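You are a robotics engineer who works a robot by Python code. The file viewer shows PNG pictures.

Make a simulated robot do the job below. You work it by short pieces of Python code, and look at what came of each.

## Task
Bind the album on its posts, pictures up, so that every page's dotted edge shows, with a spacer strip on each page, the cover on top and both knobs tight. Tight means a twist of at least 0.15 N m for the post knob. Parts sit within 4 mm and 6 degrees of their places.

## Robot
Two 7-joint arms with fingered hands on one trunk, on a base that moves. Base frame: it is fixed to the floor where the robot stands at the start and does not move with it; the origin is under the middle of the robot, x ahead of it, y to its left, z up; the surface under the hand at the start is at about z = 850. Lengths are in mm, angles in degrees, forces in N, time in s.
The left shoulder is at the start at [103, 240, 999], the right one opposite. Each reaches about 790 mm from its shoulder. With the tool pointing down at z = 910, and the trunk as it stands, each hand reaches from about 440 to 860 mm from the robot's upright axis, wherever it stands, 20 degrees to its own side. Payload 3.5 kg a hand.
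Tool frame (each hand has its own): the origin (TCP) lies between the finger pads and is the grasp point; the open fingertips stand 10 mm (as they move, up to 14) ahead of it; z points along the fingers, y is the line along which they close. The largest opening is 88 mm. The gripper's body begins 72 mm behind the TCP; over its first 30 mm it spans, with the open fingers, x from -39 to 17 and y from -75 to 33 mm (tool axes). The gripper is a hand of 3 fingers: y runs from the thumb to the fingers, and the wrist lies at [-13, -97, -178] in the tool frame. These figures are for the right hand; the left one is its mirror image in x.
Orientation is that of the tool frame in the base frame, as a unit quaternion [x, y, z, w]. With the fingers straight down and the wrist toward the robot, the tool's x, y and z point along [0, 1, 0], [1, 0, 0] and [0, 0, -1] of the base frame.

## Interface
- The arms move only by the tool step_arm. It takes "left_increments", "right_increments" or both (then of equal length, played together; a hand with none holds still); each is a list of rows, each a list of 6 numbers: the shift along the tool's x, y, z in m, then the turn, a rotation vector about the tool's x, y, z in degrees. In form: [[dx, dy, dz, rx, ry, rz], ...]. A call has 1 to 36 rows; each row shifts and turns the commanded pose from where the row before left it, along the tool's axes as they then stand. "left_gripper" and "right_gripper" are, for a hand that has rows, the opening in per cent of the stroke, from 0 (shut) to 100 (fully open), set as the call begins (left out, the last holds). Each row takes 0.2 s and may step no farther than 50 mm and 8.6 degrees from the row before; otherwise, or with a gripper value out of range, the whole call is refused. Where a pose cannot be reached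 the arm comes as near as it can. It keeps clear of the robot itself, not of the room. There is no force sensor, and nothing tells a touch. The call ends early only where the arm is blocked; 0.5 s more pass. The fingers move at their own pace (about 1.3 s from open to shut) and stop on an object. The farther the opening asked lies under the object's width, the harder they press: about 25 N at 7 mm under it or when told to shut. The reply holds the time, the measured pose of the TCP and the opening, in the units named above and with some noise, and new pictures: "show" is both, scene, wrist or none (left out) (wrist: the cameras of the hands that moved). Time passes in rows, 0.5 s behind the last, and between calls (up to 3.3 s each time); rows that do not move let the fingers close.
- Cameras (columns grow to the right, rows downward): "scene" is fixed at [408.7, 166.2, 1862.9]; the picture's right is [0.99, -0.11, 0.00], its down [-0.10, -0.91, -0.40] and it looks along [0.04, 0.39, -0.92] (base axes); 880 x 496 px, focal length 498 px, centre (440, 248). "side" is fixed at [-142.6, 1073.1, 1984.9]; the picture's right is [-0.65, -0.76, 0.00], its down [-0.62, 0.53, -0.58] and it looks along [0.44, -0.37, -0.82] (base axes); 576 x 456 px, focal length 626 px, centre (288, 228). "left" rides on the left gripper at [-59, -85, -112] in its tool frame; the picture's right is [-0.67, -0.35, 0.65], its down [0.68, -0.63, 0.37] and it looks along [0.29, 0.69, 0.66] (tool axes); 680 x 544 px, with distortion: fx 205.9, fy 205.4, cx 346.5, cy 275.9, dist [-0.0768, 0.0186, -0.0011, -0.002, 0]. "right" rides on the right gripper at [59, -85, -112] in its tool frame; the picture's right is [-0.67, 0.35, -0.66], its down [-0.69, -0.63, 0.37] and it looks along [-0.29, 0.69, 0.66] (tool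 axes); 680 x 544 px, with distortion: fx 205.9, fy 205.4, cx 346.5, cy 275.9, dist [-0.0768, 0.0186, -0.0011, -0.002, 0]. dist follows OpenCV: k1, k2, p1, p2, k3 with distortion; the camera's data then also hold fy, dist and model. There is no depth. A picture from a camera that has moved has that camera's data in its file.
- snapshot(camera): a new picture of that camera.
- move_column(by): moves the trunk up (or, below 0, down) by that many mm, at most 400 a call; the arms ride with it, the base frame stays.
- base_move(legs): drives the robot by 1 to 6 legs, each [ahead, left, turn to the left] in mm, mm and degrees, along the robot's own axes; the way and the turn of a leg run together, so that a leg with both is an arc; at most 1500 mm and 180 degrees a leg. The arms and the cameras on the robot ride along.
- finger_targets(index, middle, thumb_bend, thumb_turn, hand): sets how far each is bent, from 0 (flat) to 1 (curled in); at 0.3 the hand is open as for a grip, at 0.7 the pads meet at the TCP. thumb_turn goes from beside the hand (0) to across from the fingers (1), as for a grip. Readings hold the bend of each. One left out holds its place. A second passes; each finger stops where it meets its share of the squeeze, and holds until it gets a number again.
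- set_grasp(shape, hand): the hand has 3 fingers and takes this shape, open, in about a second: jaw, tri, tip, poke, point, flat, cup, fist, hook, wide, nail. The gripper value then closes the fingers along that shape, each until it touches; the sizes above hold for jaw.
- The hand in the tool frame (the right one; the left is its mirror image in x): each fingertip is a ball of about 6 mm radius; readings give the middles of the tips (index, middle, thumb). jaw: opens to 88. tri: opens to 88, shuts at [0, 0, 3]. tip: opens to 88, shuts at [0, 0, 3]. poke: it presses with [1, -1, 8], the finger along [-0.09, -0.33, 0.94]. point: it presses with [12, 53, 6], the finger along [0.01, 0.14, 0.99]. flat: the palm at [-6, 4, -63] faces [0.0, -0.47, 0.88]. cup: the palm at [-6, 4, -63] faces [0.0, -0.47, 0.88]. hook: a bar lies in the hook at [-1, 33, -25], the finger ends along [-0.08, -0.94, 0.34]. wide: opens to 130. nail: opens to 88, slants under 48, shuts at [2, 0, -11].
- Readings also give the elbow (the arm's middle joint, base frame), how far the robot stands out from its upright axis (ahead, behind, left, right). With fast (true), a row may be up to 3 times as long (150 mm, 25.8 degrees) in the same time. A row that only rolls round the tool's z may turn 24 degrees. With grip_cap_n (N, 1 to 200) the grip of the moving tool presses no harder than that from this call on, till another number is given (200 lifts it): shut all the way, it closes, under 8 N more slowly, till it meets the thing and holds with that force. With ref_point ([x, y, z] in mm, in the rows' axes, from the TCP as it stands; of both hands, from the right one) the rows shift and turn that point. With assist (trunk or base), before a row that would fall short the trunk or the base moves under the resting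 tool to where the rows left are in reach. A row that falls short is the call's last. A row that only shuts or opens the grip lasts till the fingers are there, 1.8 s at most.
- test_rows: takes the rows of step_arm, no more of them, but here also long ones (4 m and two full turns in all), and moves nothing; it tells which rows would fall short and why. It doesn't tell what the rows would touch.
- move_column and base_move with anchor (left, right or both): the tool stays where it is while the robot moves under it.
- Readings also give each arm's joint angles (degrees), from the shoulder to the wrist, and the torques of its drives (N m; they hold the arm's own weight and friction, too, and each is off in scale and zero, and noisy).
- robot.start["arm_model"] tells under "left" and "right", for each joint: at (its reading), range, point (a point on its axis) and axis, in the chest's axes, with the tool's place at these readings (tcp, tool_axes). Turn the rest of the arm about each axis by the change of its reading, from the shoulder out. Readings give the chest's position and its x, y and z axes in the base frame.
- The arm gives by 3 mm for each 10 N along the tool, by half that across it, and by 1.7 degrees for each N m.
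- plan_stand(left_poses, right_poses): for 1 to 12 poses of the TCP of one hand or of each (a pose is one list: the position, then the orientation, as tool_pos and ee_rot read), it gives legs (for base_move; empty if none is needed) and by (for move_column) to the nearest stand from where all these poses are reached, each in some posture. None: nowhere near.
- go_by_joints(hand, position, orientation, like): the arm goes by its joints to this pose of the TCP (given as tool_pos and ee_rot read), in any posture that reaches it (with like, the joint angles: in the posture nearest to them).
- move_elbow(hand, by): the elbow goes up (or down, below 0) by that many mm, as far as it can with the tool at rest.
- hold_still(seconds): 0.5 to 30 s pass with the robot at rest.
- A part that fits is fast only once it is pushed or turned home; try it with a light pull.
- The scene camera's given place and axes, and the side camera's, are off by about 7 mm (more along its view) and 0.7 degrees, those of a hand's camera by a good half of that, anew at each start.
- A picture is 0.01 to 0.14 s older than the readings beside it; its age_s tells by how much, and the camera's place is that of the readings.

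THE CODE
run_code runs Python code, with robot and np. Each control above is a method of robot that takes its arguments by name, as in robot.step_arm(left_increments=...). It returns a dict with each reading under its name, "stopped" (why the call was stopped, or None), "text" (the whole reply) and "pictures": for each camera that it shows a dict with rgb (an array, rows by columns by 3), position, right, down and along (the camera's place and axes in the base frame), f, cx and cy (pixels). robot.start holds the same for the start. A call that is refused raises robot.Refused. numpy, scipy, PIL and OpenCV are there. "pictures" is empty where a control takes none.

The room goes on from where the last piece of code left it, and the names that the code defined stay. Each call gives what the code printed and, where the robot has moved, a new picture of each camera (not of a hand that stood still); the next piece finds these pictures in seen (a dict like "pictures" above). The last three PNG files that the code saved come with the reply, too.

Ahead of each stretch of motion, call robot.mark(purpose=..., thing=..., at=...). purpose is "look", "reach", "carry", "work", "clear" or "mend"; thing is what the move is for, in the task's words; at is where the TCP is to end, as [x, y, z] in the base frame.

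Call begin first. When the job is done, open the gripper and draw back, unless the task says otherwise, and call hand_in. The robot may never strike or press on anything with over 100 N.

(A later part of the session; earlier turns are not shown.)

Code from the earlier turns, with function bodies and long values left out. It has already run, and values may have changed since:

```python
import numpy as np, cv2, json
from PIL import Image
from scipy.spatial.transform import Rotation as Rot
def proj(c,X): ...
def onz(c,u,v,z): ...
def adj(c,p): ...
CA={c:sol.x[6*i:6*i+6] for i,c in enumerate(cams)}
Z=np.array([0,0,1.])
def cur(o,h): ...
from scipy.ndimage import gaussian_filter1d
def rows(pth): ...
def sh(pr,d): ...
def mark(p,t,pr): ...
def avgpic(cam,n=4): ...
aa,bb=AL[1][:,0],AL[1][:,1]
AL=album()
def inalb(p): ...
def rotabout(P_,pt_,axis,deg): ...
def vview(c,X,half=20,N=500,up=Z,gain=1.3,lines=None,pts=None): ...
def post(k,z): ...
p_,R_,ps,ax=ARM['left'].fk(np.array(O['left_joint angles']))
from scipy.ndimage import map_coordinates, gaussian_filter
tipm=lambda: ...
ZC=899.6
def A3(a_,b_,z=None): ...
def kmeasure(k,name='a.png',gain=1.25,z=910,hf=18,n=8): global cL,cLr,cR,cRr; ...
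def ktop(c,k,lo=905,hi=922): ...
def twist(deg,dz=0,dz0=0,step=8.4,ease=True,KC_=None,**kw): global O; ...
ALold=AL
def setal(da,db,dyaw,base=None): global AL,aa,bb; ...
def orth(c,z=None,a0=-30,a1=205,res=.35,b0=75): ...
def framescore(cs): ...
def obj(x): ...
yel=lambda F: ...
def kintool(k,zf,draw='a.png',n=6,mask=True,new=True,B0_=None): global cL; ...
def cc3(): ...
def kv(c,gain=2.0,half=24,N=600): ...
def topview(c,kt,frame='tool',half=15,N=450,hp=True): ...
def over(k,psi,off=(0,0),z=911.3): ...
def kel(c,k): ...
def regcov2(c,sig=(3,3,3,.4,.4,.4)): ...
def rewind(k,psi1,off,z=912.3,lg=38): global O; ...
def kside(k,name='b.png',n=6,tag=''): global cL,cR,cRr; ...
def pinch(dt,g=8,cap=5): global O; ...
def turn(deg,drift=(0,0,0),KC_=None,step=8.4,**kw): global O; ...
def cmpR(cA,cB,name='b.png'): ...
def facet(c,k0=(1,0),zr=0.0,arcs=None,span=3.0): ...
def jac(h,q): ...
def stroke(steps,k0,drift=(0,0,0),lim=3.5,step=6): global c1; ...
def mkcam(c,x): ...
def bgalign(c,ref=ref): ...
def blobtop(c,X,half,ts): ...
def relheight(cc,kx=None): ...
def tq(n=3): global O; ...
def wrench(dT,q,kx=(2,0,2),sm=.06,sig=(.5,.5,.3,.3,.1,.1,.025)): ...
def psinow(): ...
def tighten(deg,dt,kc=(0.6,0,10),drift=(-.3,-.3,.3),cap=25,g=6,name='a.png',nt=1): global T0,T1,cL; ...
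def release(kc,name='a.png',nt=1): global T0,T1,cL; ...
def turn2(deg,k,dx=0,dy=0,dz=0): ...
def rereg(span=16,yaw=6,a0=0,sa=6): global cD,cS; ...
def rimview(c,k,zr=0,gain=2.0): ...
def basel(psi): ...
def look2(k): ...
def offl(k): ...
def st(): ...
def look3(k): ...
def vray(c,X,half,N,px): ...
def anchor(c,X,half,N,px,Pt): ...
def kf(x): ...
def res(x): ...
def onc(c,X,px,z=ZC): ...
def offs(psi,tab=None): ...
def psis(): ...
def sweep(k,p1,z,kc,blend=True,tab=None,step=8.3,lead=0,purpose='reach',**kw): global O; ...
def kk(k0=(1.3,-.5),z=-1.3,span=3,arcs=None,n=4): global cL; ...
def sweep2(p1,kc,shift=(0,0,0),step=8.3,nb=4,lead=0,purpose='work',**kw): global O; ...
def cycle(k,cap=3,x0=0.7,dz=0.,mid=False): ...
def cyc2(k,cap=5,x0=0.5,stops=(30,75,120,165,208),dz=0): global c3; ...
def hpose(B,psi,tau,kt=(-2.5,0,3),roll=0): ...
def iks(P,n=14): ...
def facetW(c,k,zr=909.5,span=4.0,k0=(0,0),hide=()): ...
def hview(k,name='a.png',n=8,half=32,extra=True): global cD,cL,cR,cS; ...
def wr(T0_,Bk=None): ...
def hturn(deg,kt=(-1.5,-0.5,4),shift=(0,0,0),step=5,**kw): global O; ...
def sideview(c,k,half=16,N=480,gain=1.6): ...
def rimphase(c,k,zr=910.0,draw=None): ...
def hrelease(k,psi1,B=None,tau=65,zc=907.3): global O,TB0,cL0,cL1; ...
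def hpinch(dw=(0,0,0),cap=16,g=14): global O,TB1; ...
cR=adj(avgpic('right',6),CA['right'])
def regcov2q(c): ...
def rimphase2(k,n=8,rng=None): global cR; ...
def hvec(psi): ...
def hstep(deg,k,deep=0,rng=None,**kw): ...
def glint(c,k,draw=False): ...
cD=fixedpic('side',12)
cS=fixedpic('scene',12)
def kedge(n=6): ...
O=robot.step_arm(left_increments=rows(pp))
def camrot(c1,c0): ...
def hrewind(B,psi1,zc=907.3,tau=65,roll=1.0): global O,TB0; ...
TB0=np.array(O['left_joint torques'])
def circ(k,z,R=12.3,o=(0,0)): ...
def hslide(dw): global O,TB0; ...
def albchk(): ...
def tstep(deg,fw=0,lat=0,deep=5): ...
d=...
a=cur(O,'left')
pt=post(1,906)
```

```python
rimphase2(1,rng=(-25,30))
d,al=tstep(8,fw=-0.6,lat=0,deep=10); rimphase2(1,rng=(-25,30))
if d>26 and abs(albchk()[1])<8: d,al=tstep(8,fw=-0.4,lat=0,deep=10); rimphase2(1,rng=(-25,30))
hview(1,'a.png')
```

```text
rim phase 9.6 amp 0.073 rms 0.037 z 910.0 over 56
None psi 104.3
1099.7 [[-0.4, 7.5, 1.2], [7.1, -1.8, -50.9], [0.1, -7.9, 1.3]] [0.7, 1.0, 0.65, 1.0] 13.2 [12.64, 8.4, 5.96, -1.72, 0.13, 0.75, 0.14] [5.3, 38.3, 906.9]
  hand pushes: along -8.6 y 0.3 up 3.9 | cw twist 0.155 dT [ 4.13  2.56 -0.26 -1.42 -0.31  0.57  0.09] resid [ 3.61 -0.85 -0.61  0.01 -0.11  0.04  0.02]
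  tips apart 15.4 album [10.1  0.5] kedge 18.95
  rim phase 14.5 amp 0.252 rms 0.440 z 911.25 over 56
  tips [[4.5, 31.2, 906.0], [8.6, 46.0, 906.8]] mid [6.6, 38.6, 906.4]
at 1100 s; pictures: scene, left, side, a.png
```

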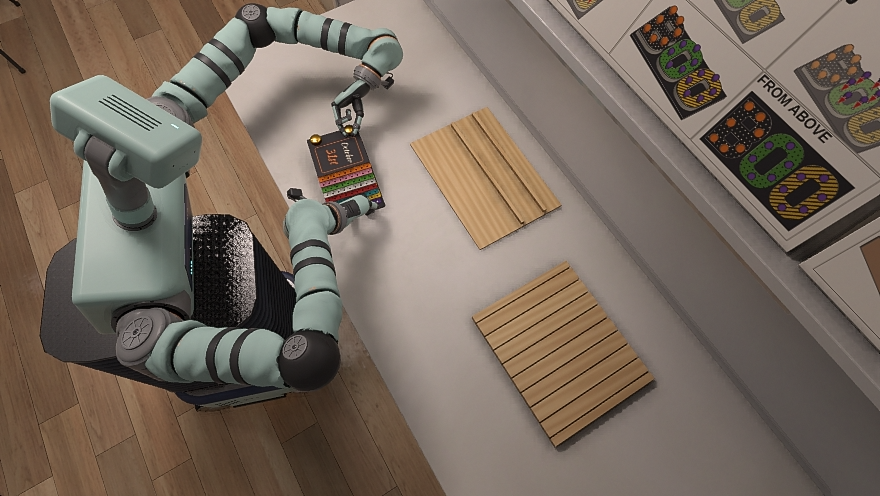

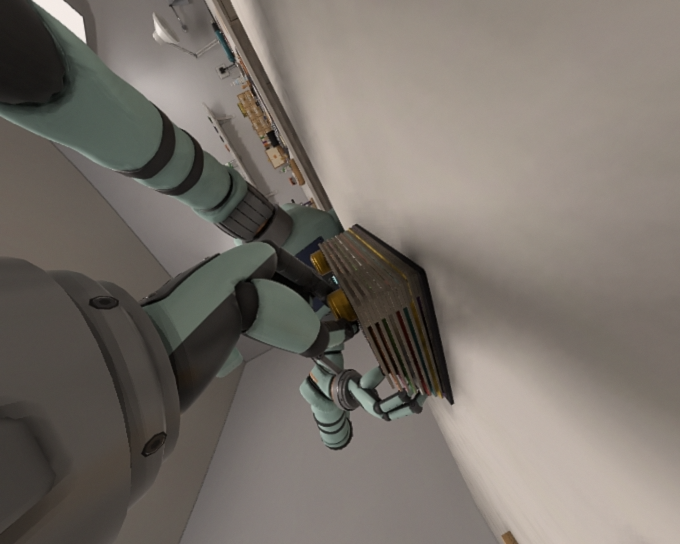

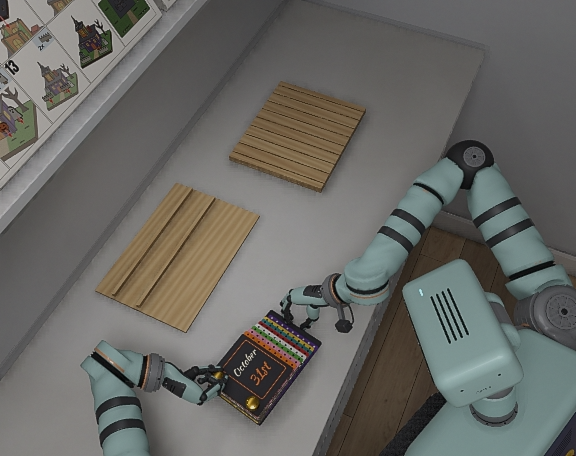

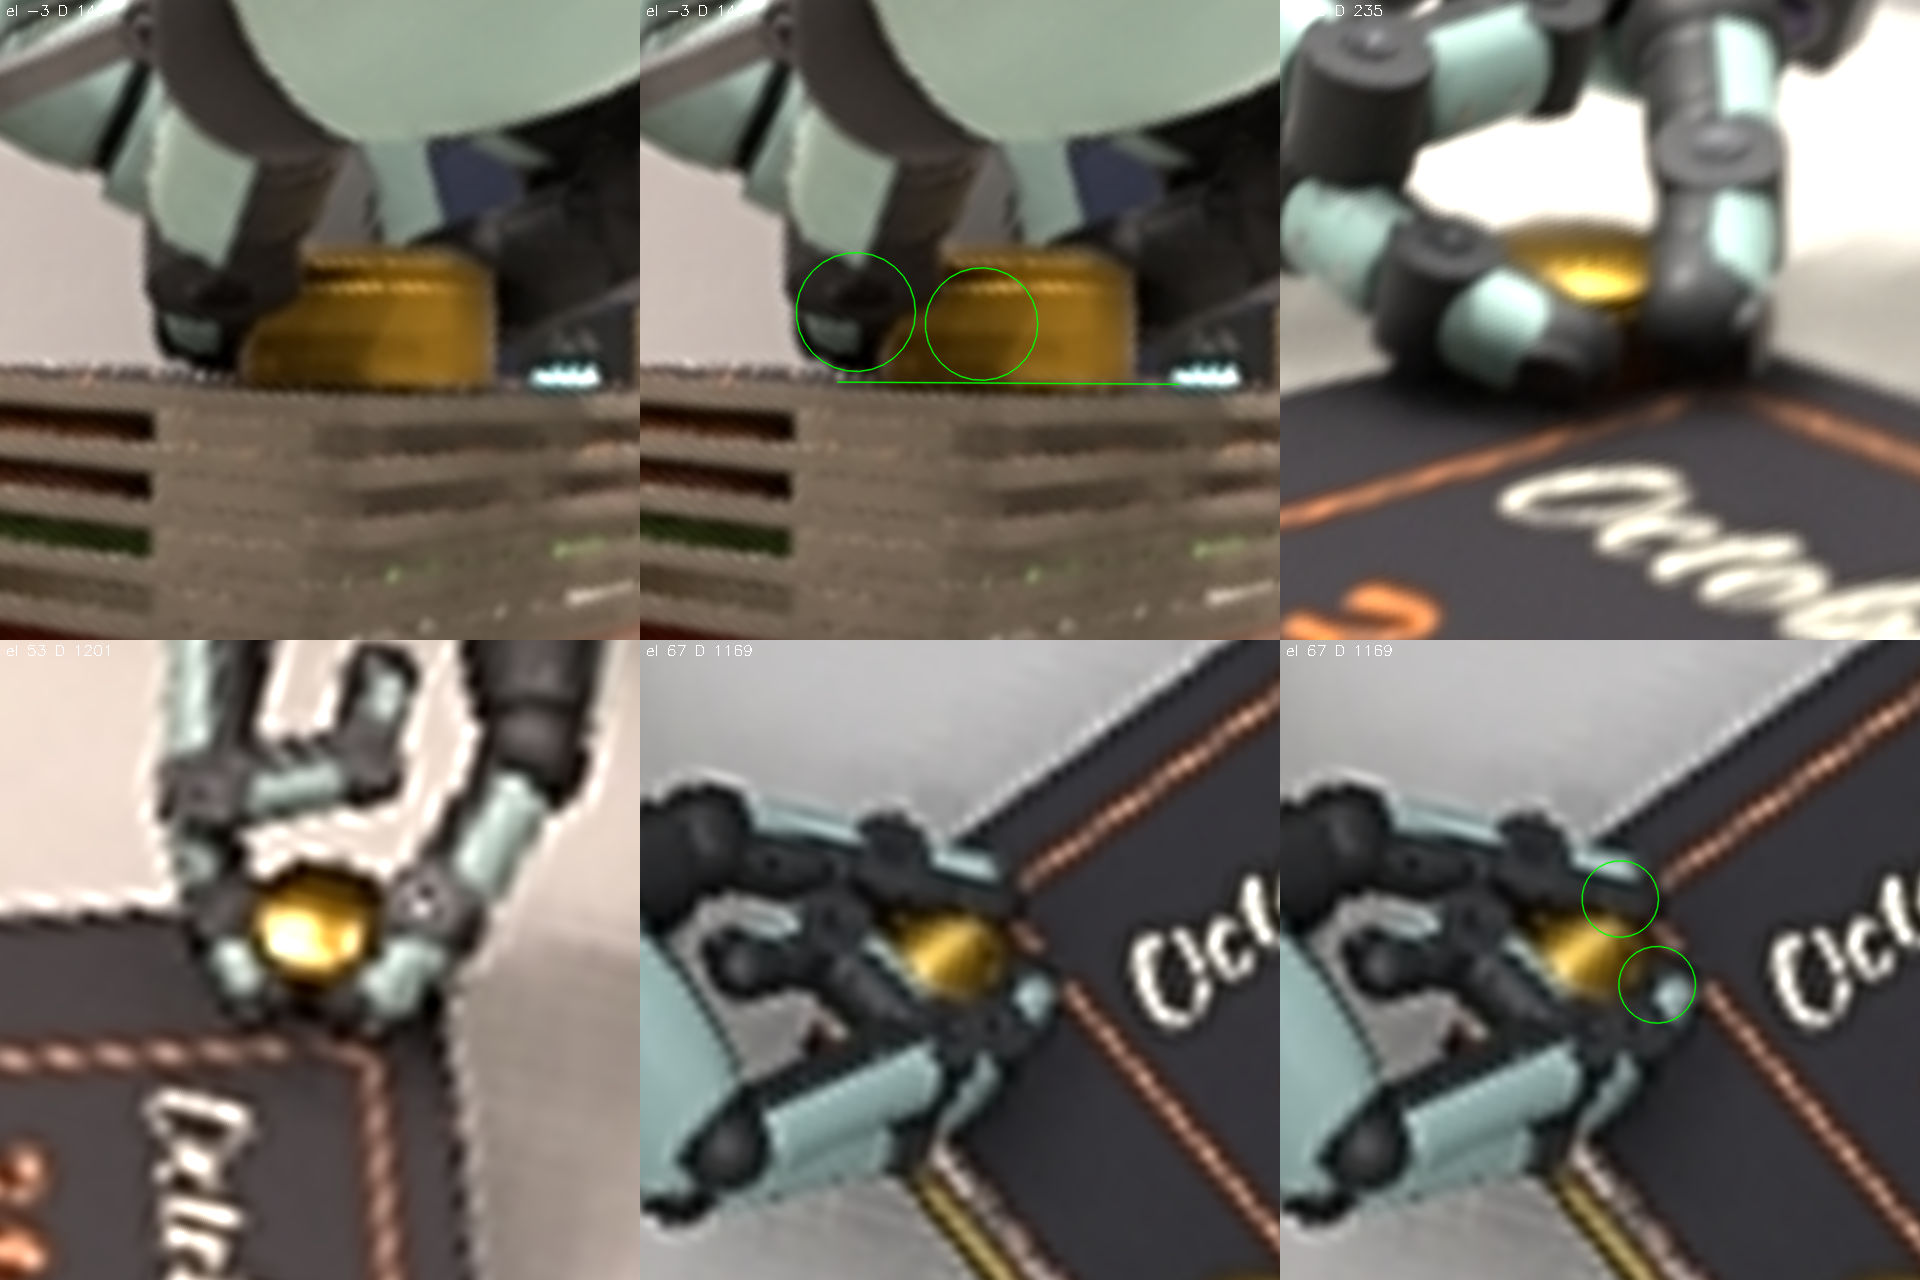

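```python
hrelease(1,None)
print(camrot(cL1,cL0))
rereg(span=6,yaw=3,a0=-6,sa=6)
def disp():
    for nm,a_,b_ in (('posts',0,0),('centre',88,0),('end',185,0),('corner A',-13,58),('corner B',-13,-58)):
        p=AL[0]+a_*aa+b_*bb; q=ALold[0]+a_*ALold[1][:,0]+b_*ALold[1][:,1]; print('   ',nm,((p-q)@AL[1]).round(1)[:2],np.linalg.norm(p-q).round(1))
disp()
for i in range(2): rimphase2(1,rng=(-30,30))
t=cur(O,'right'); print([inalb(t[0]+t[1]@np.array(p)) for p in O['right_fingertips']],O['right_joint torques'])
hview(1,'a.png')
X=A3(np.array(182.),np.array(0.)); X[2]=858
Image.fromarray(np.hstack([vview(c,X,60,640,gain=1.6) for c in (cS,cD,cR)])).save('b.png')
```

```text
t=1101.6 None [620.69 678.01 907.4 ] open 37.6 [[-0.7, 24.3, 3.2], [7.0, -2.9, -39.9], [-0.9, -26.2, 2.0]] [0.53, 0.93, 0.51, 1.0]
  hand pushes: along -8.0 y 0.0 up 3.0 | cw twist 0.14 dT [ 0.77  2.83  0.04 -1.49 -0.3   0.37  0.05] resid [ 0.51 -0.27 -0.13 -0.08 -0.02  0.02  0.  ]
  released tcp [1.6, 38.5, 907.4]
(array([-0.01, -0.01,  0.04]), np.float64(0.021775331533301065))
album moved [-8.06  0.22  0.38] score 1844 posts mid [585.2 695.3   0. ] from start 35.8 yaw 6.8
    posts [-30.8 -18.3] 35.8
    centre [-30.2  -7.9] 31.2
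    end [-29.5   3.5] 29.7
    corner A [-37.7 -19.4] 42.4
    corner B [-24.1 -20.2] 31.4
  rim phase 19.8 amp 0.036 rms 0.037 z 910.25 over 61
  rim phase 19.4 amp 0.037 rms 0.040 z 910.25 over 61
[[184.4, 14.6, 863.5], [199.8, 16.8, 859.5], [193.8, -15.6, 861.9]] [9.51, -0.34, -0.1, 1.73, 1.63, 0.04, -0.12]
  tips [[7.8, 13.9, 905.0], [19.5, 63.0, 906.7]] mid [13.6, 38.5, 905.9]
at 1102 s; pictures: scene, left, side, a.png, b.png
```

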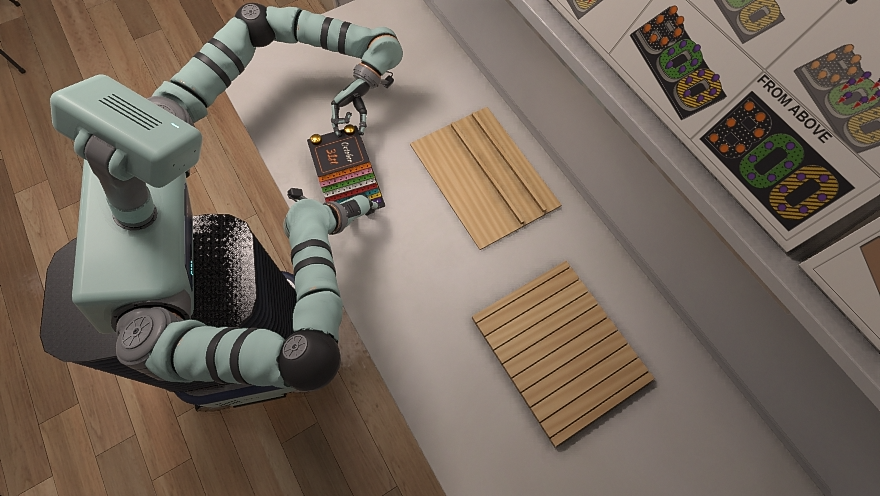

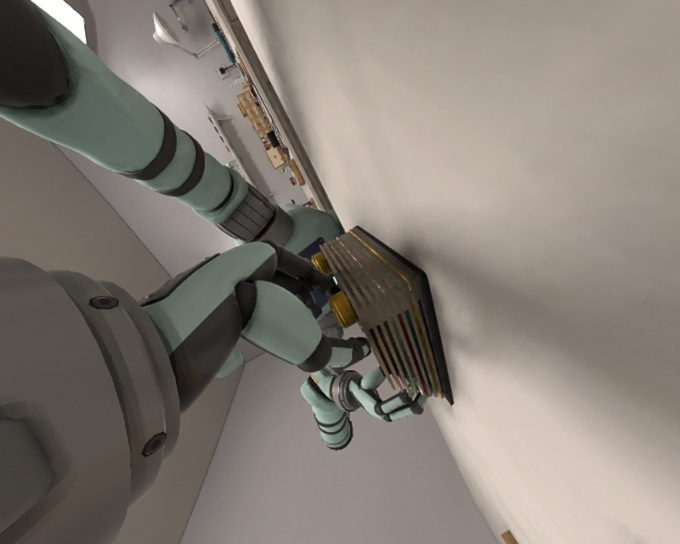

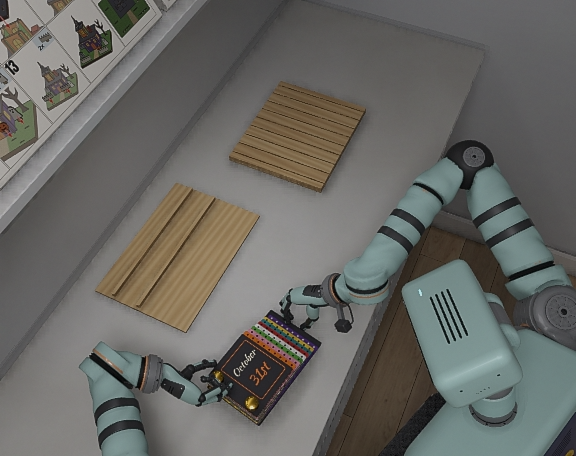

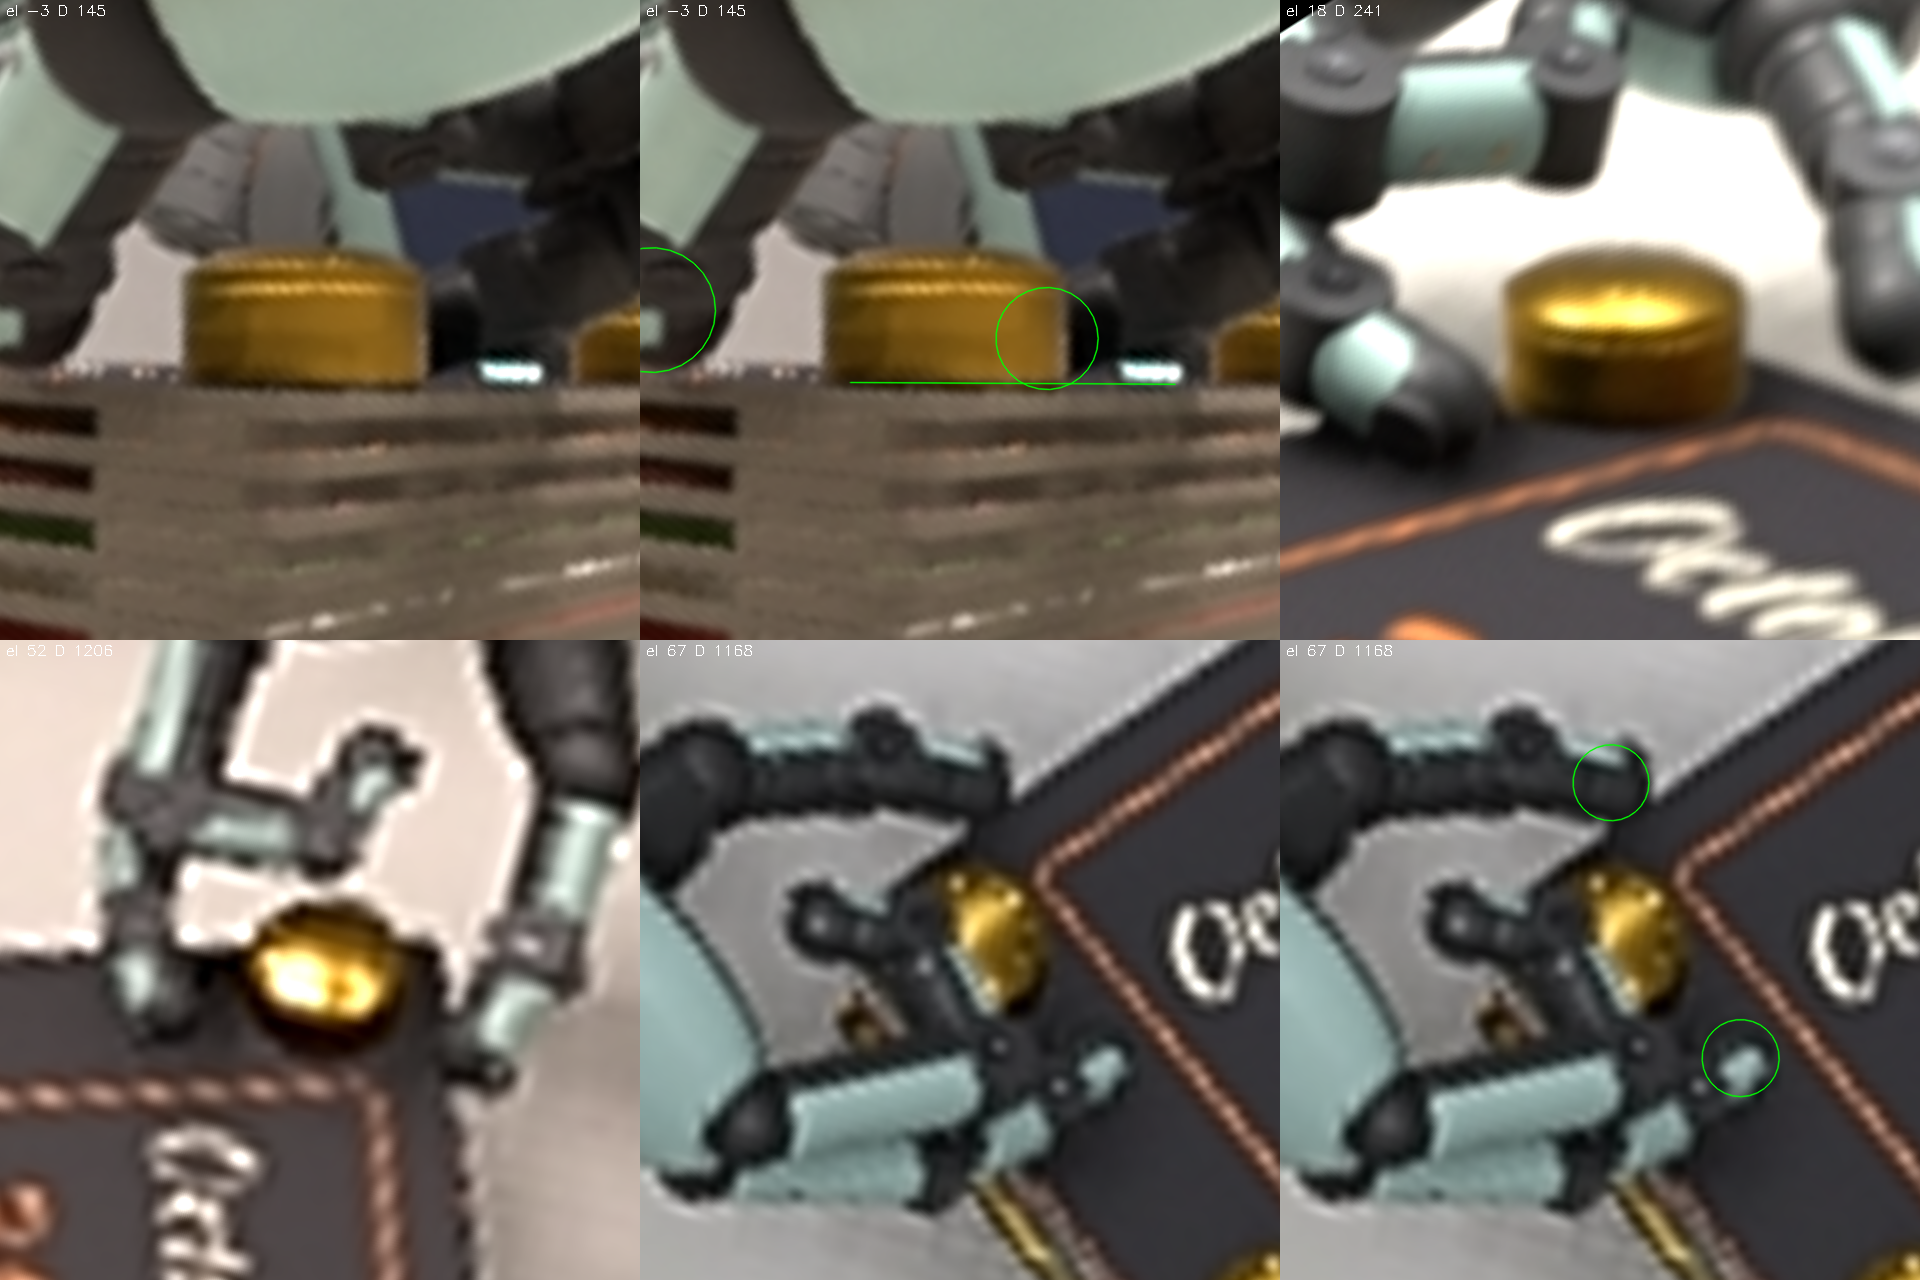

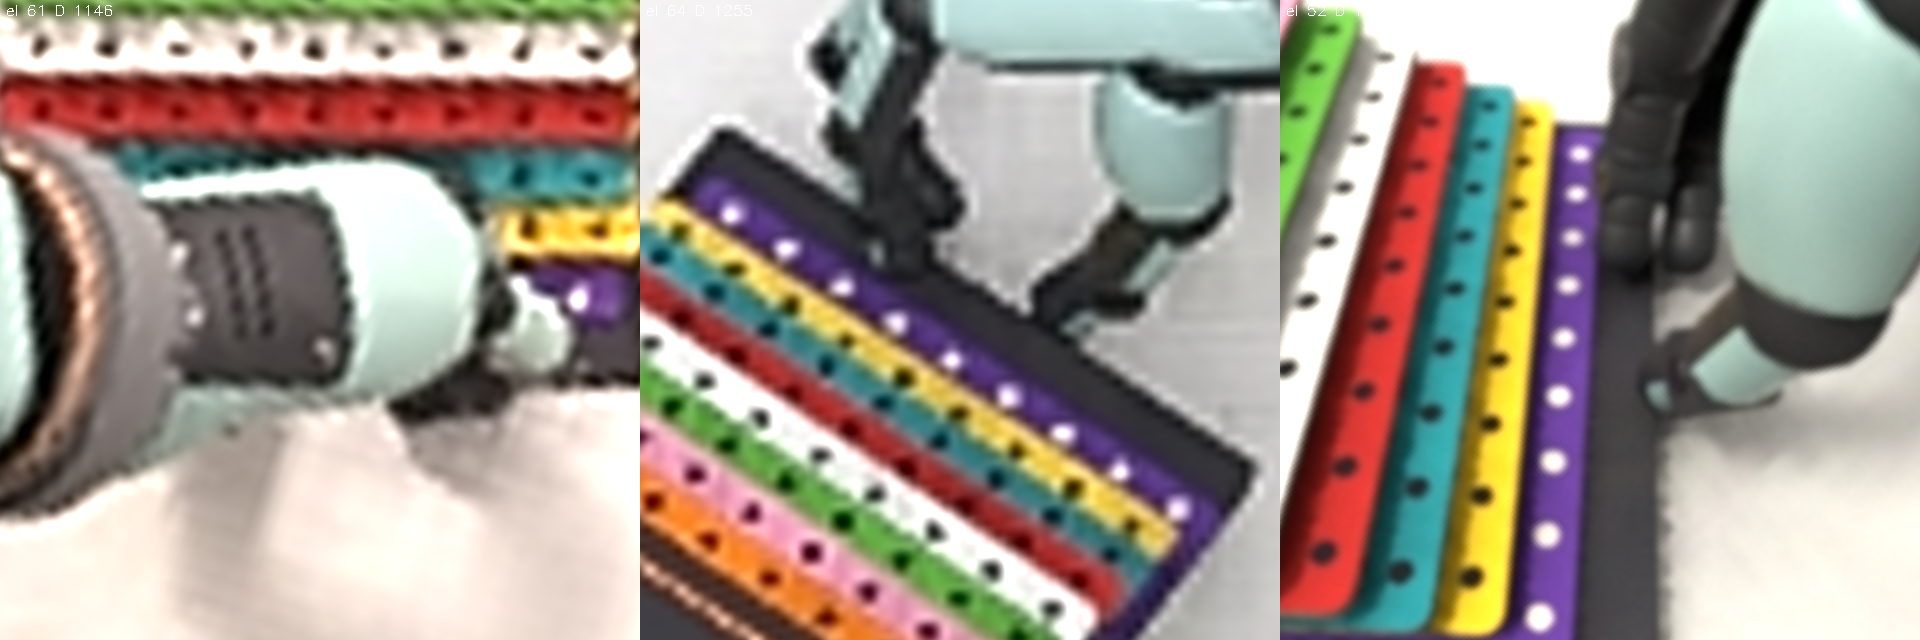

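```python
cK=adj(avgpic('left',24),CA['left']); cR=adj(avgpic('right',24),CA['right'])
def enh(v,lo=2,hi=98):
    g=v.astype(np.float32); g=g[...,0]+g[...,1]; m=g[g.shape[0]//2-30:g.shape[0]//2+120,g.shape[1]//2-200:g.shape[1]//2+200]; a,b=np.percentile(m,[lo,hi]); return np.repeat(np.clip((g-a)/(b-a)*255,0,255)[...,None],3,2).astype(np.uint8)
v1=vview(cK,post(1,906)+1.7*aa+.9*bb,17,640,gain=1.5); v2=vview(cR,post(1,906)+1.7*aa+.9*bb,17,640,gain=1.5); v3=vview(cR,post(0,906)+1.7*aa+.9*bb,17,640,gain=1.5)
Image.fromarray(np.vstack([np.hstack([v1,v2,v3]),np.hstack([enh(v1),enh(v2,2,80),enh(v3,2,80)])])).save('a.png')
```

```text
at 1102 s; pictures: a.png
```

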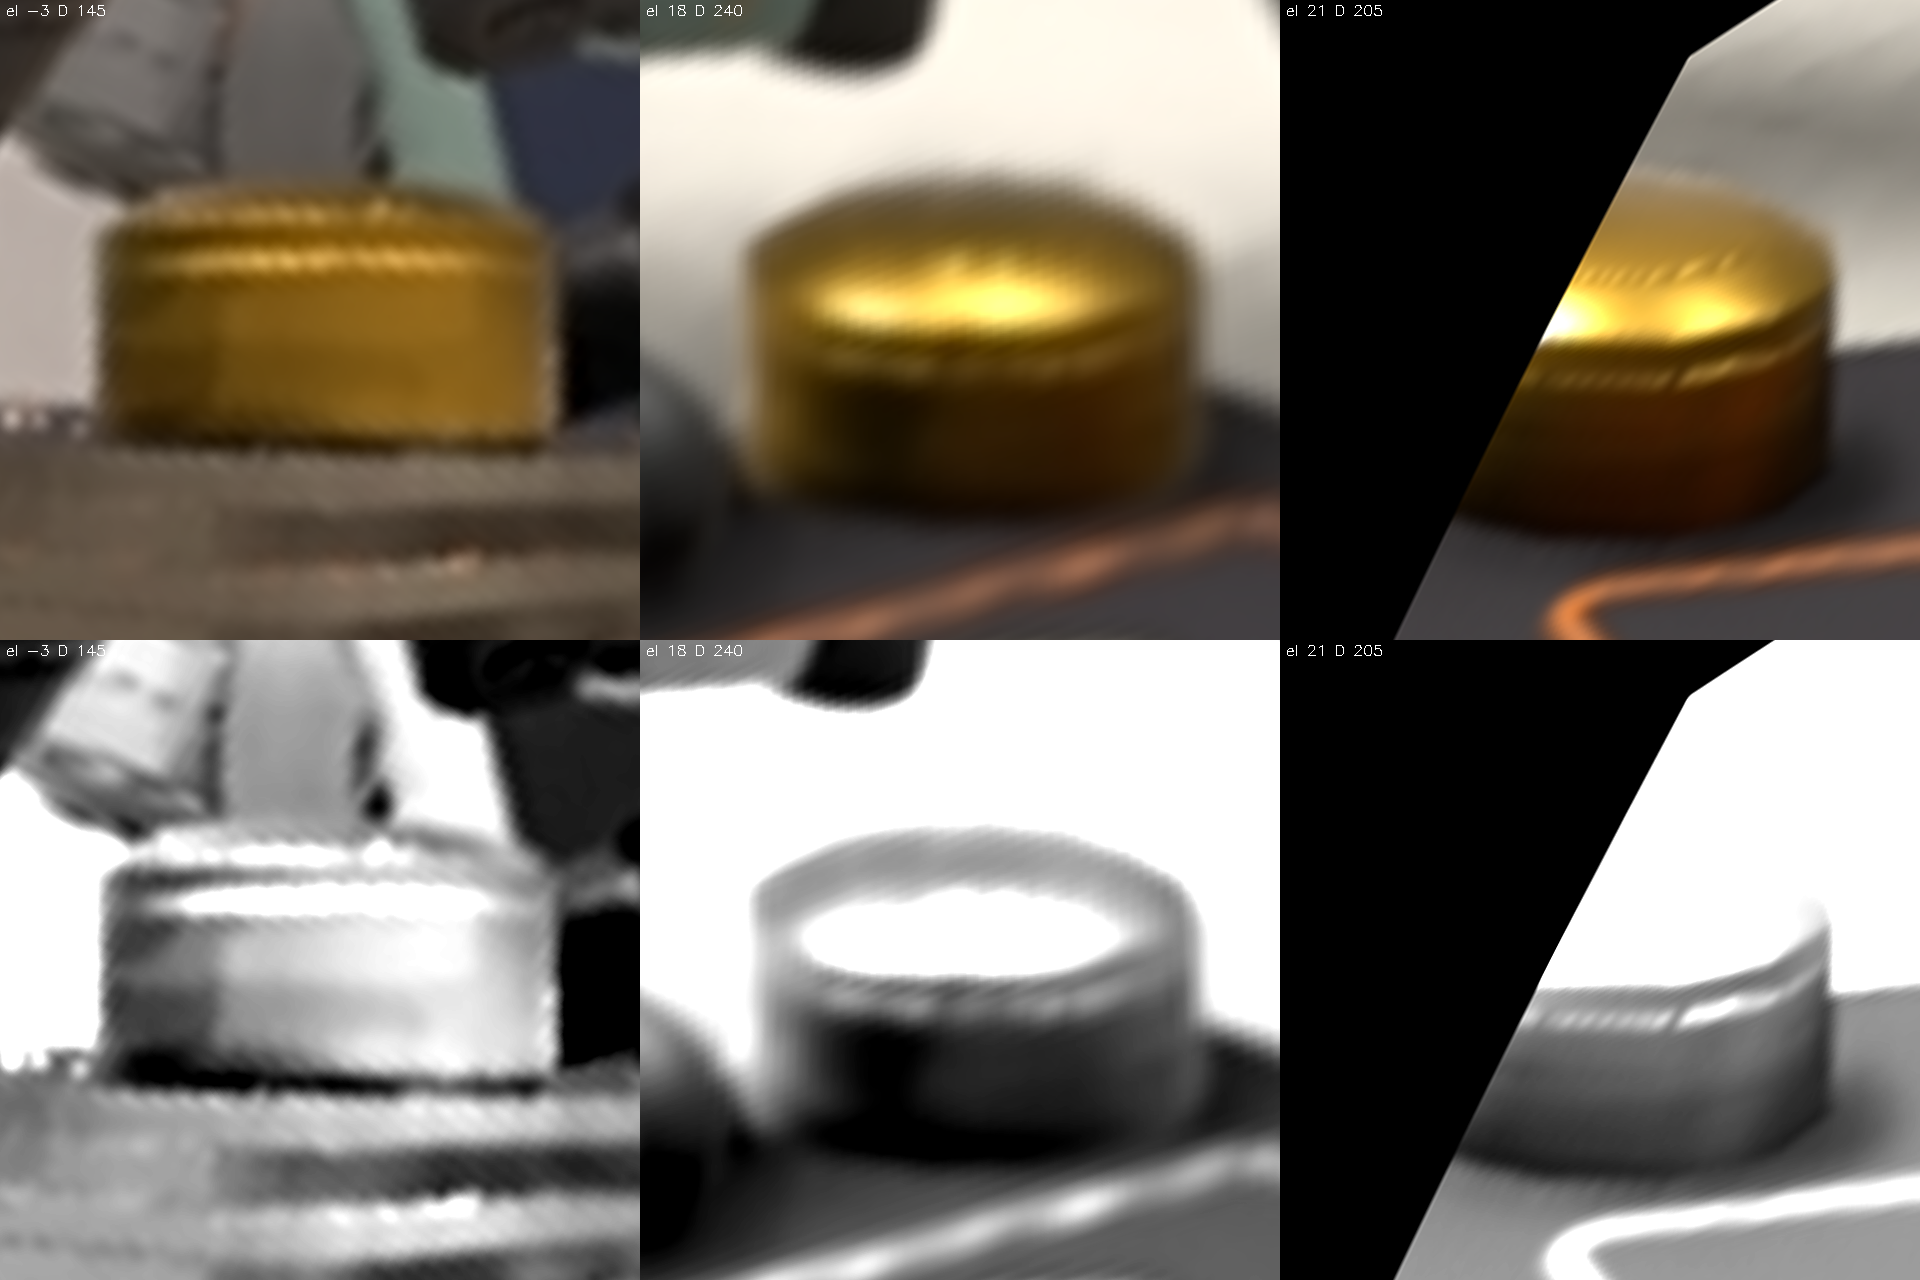

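```python
def unwrap(c,k,ctr=None,R=12.0,zs=(902.0,908.0)):
    """knob side brightness against angle (cw from aa); centre found from the outline"""
    X=post(k,905)+1.7*aa+.9*bb; w=c['position']-X; w[2]=0; D=np.linalg.norm(w); w/=D; r=np.cross(Z,w)
    s=np.arange(-18,18.01,.05); zz=np.arange(zs[0],zs[1],.25); P=X+s[:,None,None]*r+(zz-905)[None,:,None]*Z; px=proj(c,P.reshape(-1,3)); F=c['rgb'].astype(np.float32)
    v=np.stack([map_coordinates(F[...,j],[px[:,1],px[:,0]],order=3).reshape(len(s),-1).mean(1) for j in range(3)],-1)
    return s,v,np.degrees(np.arctan2(-w@bb,w@aa)),D
import matplotlib; matplotlib.use('Agg'); import matplotlib.pyplot as plt
fig,ax=plt.subplots(2,2,figsize=(16,9))
for j,(c,zs) in enumerate(((cK,(901.5,907)),(cR,(898.5,903.5)))):
    s,v,th0,D=unwrap(c,1,zs=zs); print(th0,D); ax[0,j].plot(s,v); L_=np.log(v[:,0]+v[:,1]+5); ax[1,j].plot(s,gaussian_filter1d(np.gradient(L_,s),3)); ax[1,j].set_ylim(-.4,.4); ax[0,j].grid(); ax[1,j].grid(); ax[1,j].set_xticks(range(-18,19,2))
plt.savefig('a.png',dpi=100)
```

```text
Traceback (most recent call last):
  File "code561", line 7, in <module>
    import matplotlib; matplotlib.use('Agg'); import matplotlib.pyplot as plt
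    ^^^^^^^^^^^^^^^^^
ModuleNotFoundError: No module named 'matplotlib'
at 1102 s; pictures: none, as the robot has not moved
```

```python
def plot(x,ys,yr,W=900,H=300,xt=2):
    im=np.full((H,W,3),255,np.uint8); fx=lambda v:((v-x[0])/(x[-1]-x[0])*(W-1)); fy=lambda v:(H-1)-(np.clip(v,*yr)-yr[0])/(yr[1]-yr[0])*(H-1)
    for t in np.arange(np.ceil(x[0]/xt)*xt,x[-1],xt): cv2.line(im,(int(fx(t)),0),(int(fx(t)),H),(220,220,220)); cv2.putText(im,str(int(t)),(int(fx(t))+2,12),0,.4,(0,0,0))
    for y,col in zip(ys,((220,0,0),(0,160,0),(0,0,220),(0,0,0))): cv2.polylines(im,[np.c_[fx(x),fy(y)].astype(np.int32)],False,col,1,cv2.LINE_AA)
    return im
cols=[]
for j,(c,zs) in enumerate(((cK,(901.5,907)),(cR,(898.5,903.5)))):
    s,v,th0,D=unwrap(c,1,zs=zs); print(th0,D); L_=np.log(v[:,0]+v[:,1]+5); cols.append(np.vstack([plot(s,v.T,(0,140)),plot(s,[gaussian_filter1d(np.gradient(L_,s),3),0*s],(-.4,.4))]))
Image.fromarray(np.hstack(cols)).save('a.png')
```

```text
-129.39798708901796 144.9685964468647
36.709448162371025 228.16213360820805
at 1102 s; pictures: a.png
```

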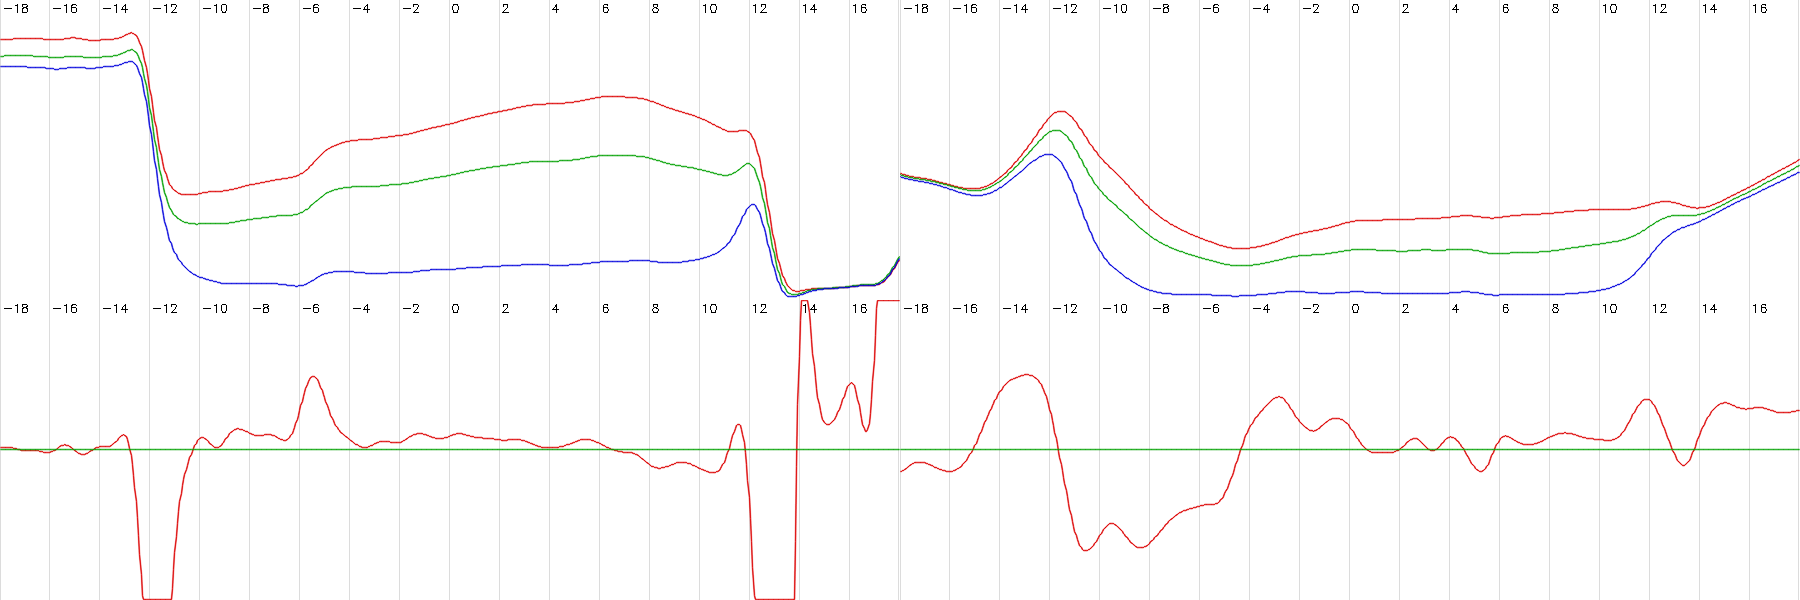

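```python
def rewind_path(B,psi1,zc=907.3,tau=65,roll=1.0):
    a=cur(O,'left'); p0=psinow(); n=int(np.ceil(abs(p0-psi1)/7.5))+2; w=np.ones(n); w[0]=w[-1]=.5; f=np.r_[0,np.cumsum(w)/w.sum()]
    Pn=lambda p,z:hpose(np.r_[B[:2],z],p,tau,kt=(0,0,3.0),roll=roll); d0=a[0]-Pn(p0,zc)[0]; R0=Rot.from_matrix(Pn(p0,zc)[1].T@a[1]).as_rotvec(); pp=[a]
    for x in f[1:]:
        P=Pn(p0+(psi1-p0)*x,zc+2.0*min(1,4*x,4*(1-x))); pp.append((P[0]+max(0,1-1.5*x)*d0,P[1]@Rot.from_rotvec((1-x)*R0).as_matrix()))
    return pp
STEP0=16.2
KA=post(1,907)+1.9*aa+0.0*bb
pl=rewind_path(KA+1.2*hvec(79),79); n=len(pl)-1
r0=cur(O,'right'); print(inalb(r0[0]),(AL[1].T@r0[1]).round(2),n)
tgt=AL[0]+182*aa+14*bb; d=(tgt-r0[0])*[1,1,0]
fz=[0,8,15,17,17,17,17,17][:n+1]; fx=np.r_[0,0,0,np.linspace(0,1,n-1)[1:]]
pr=[sh(r0,d*fx[j]+fz[j]*Z) for j in range(n+1)]
print(robot.test_rows(left_increments=rows(pl),right_increments=rows(pr))['text'][:300])
mark('reach','knob',pl[-1]); O=robot.step_arm(left_increments=rows(pl),right_increments=rows(pr)); print(O['stopped']); st(); TB0=np.array(O['left_joint torques'])
t=cur(O,'right'); print(inalb(t[0]),[inalb(t[0]+t[1]@np.array(p)) for p in O['right_fingertips']],O['right_joint torques']); TR0=np.array(O['right_joint torques'])
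rereg(span=2,yaw=1.5,sa=2)
hview(1,'a.png'); print(kedge()[0])
X=A3(np.array(182.),np.array(14.)); X[2]=858
Image.fromarray(np.hstack([vview(c,X,60,640,gain=1.6) for c in (cS,cD,cR)])).save('b.png')
```

```text
[192.2, -0.5, 864.0] [[-0.95 -0.14 -0.28]
 [-0.15  0.99  0.03]
 [ 0.27  0.07 -0.96]] 6
every row is in reach
left fingertips at the last pose, as now bent (base frame): [[254.0, 874.0, 907.0], [264.0, 918.0, 932.0], [299.0, 895.0, 908.0]]
right fingertips at the last pose, as now bent (base frame): [[305.0, 714.0, 875.0], [311.0, 701.0, 872.0], [279.0, 699.0, 873.0]]
None
1103.9 [[-0.7, 24.3, 3.2], [7.0, -2.9, -39.9], [-0.9, -26.2, 2.0]] [0.53, 0.93, 0.51, 1.0] 37.6 [9.45, 6.13, 6.18, -0.27, 0.46, 0.25, 0.08] [0.0, 39.7, 908.6]
[182.3, 13.7, 876.5] [[174.5, 28.7, 875.9], [189.9, 30.9, 872.0], [183.9, -3.8, 873.0]] [16.98, 5.06, 3.47, -0.6, -0.29, -0.21, 0.08]
album moved [-0.08  0.12  0.08] score 1560 posts mid [585.4 695.4   0. ] from start 35.8 yaw 6.8
  tips [[9.0, 17.9, 906.6], [-1.0, 67.4, 907.6]] mid [4.0, 42.6, 907.1]
10.95
at 1104 s; pictures: scene, right, left, side, a.png, b.png
```

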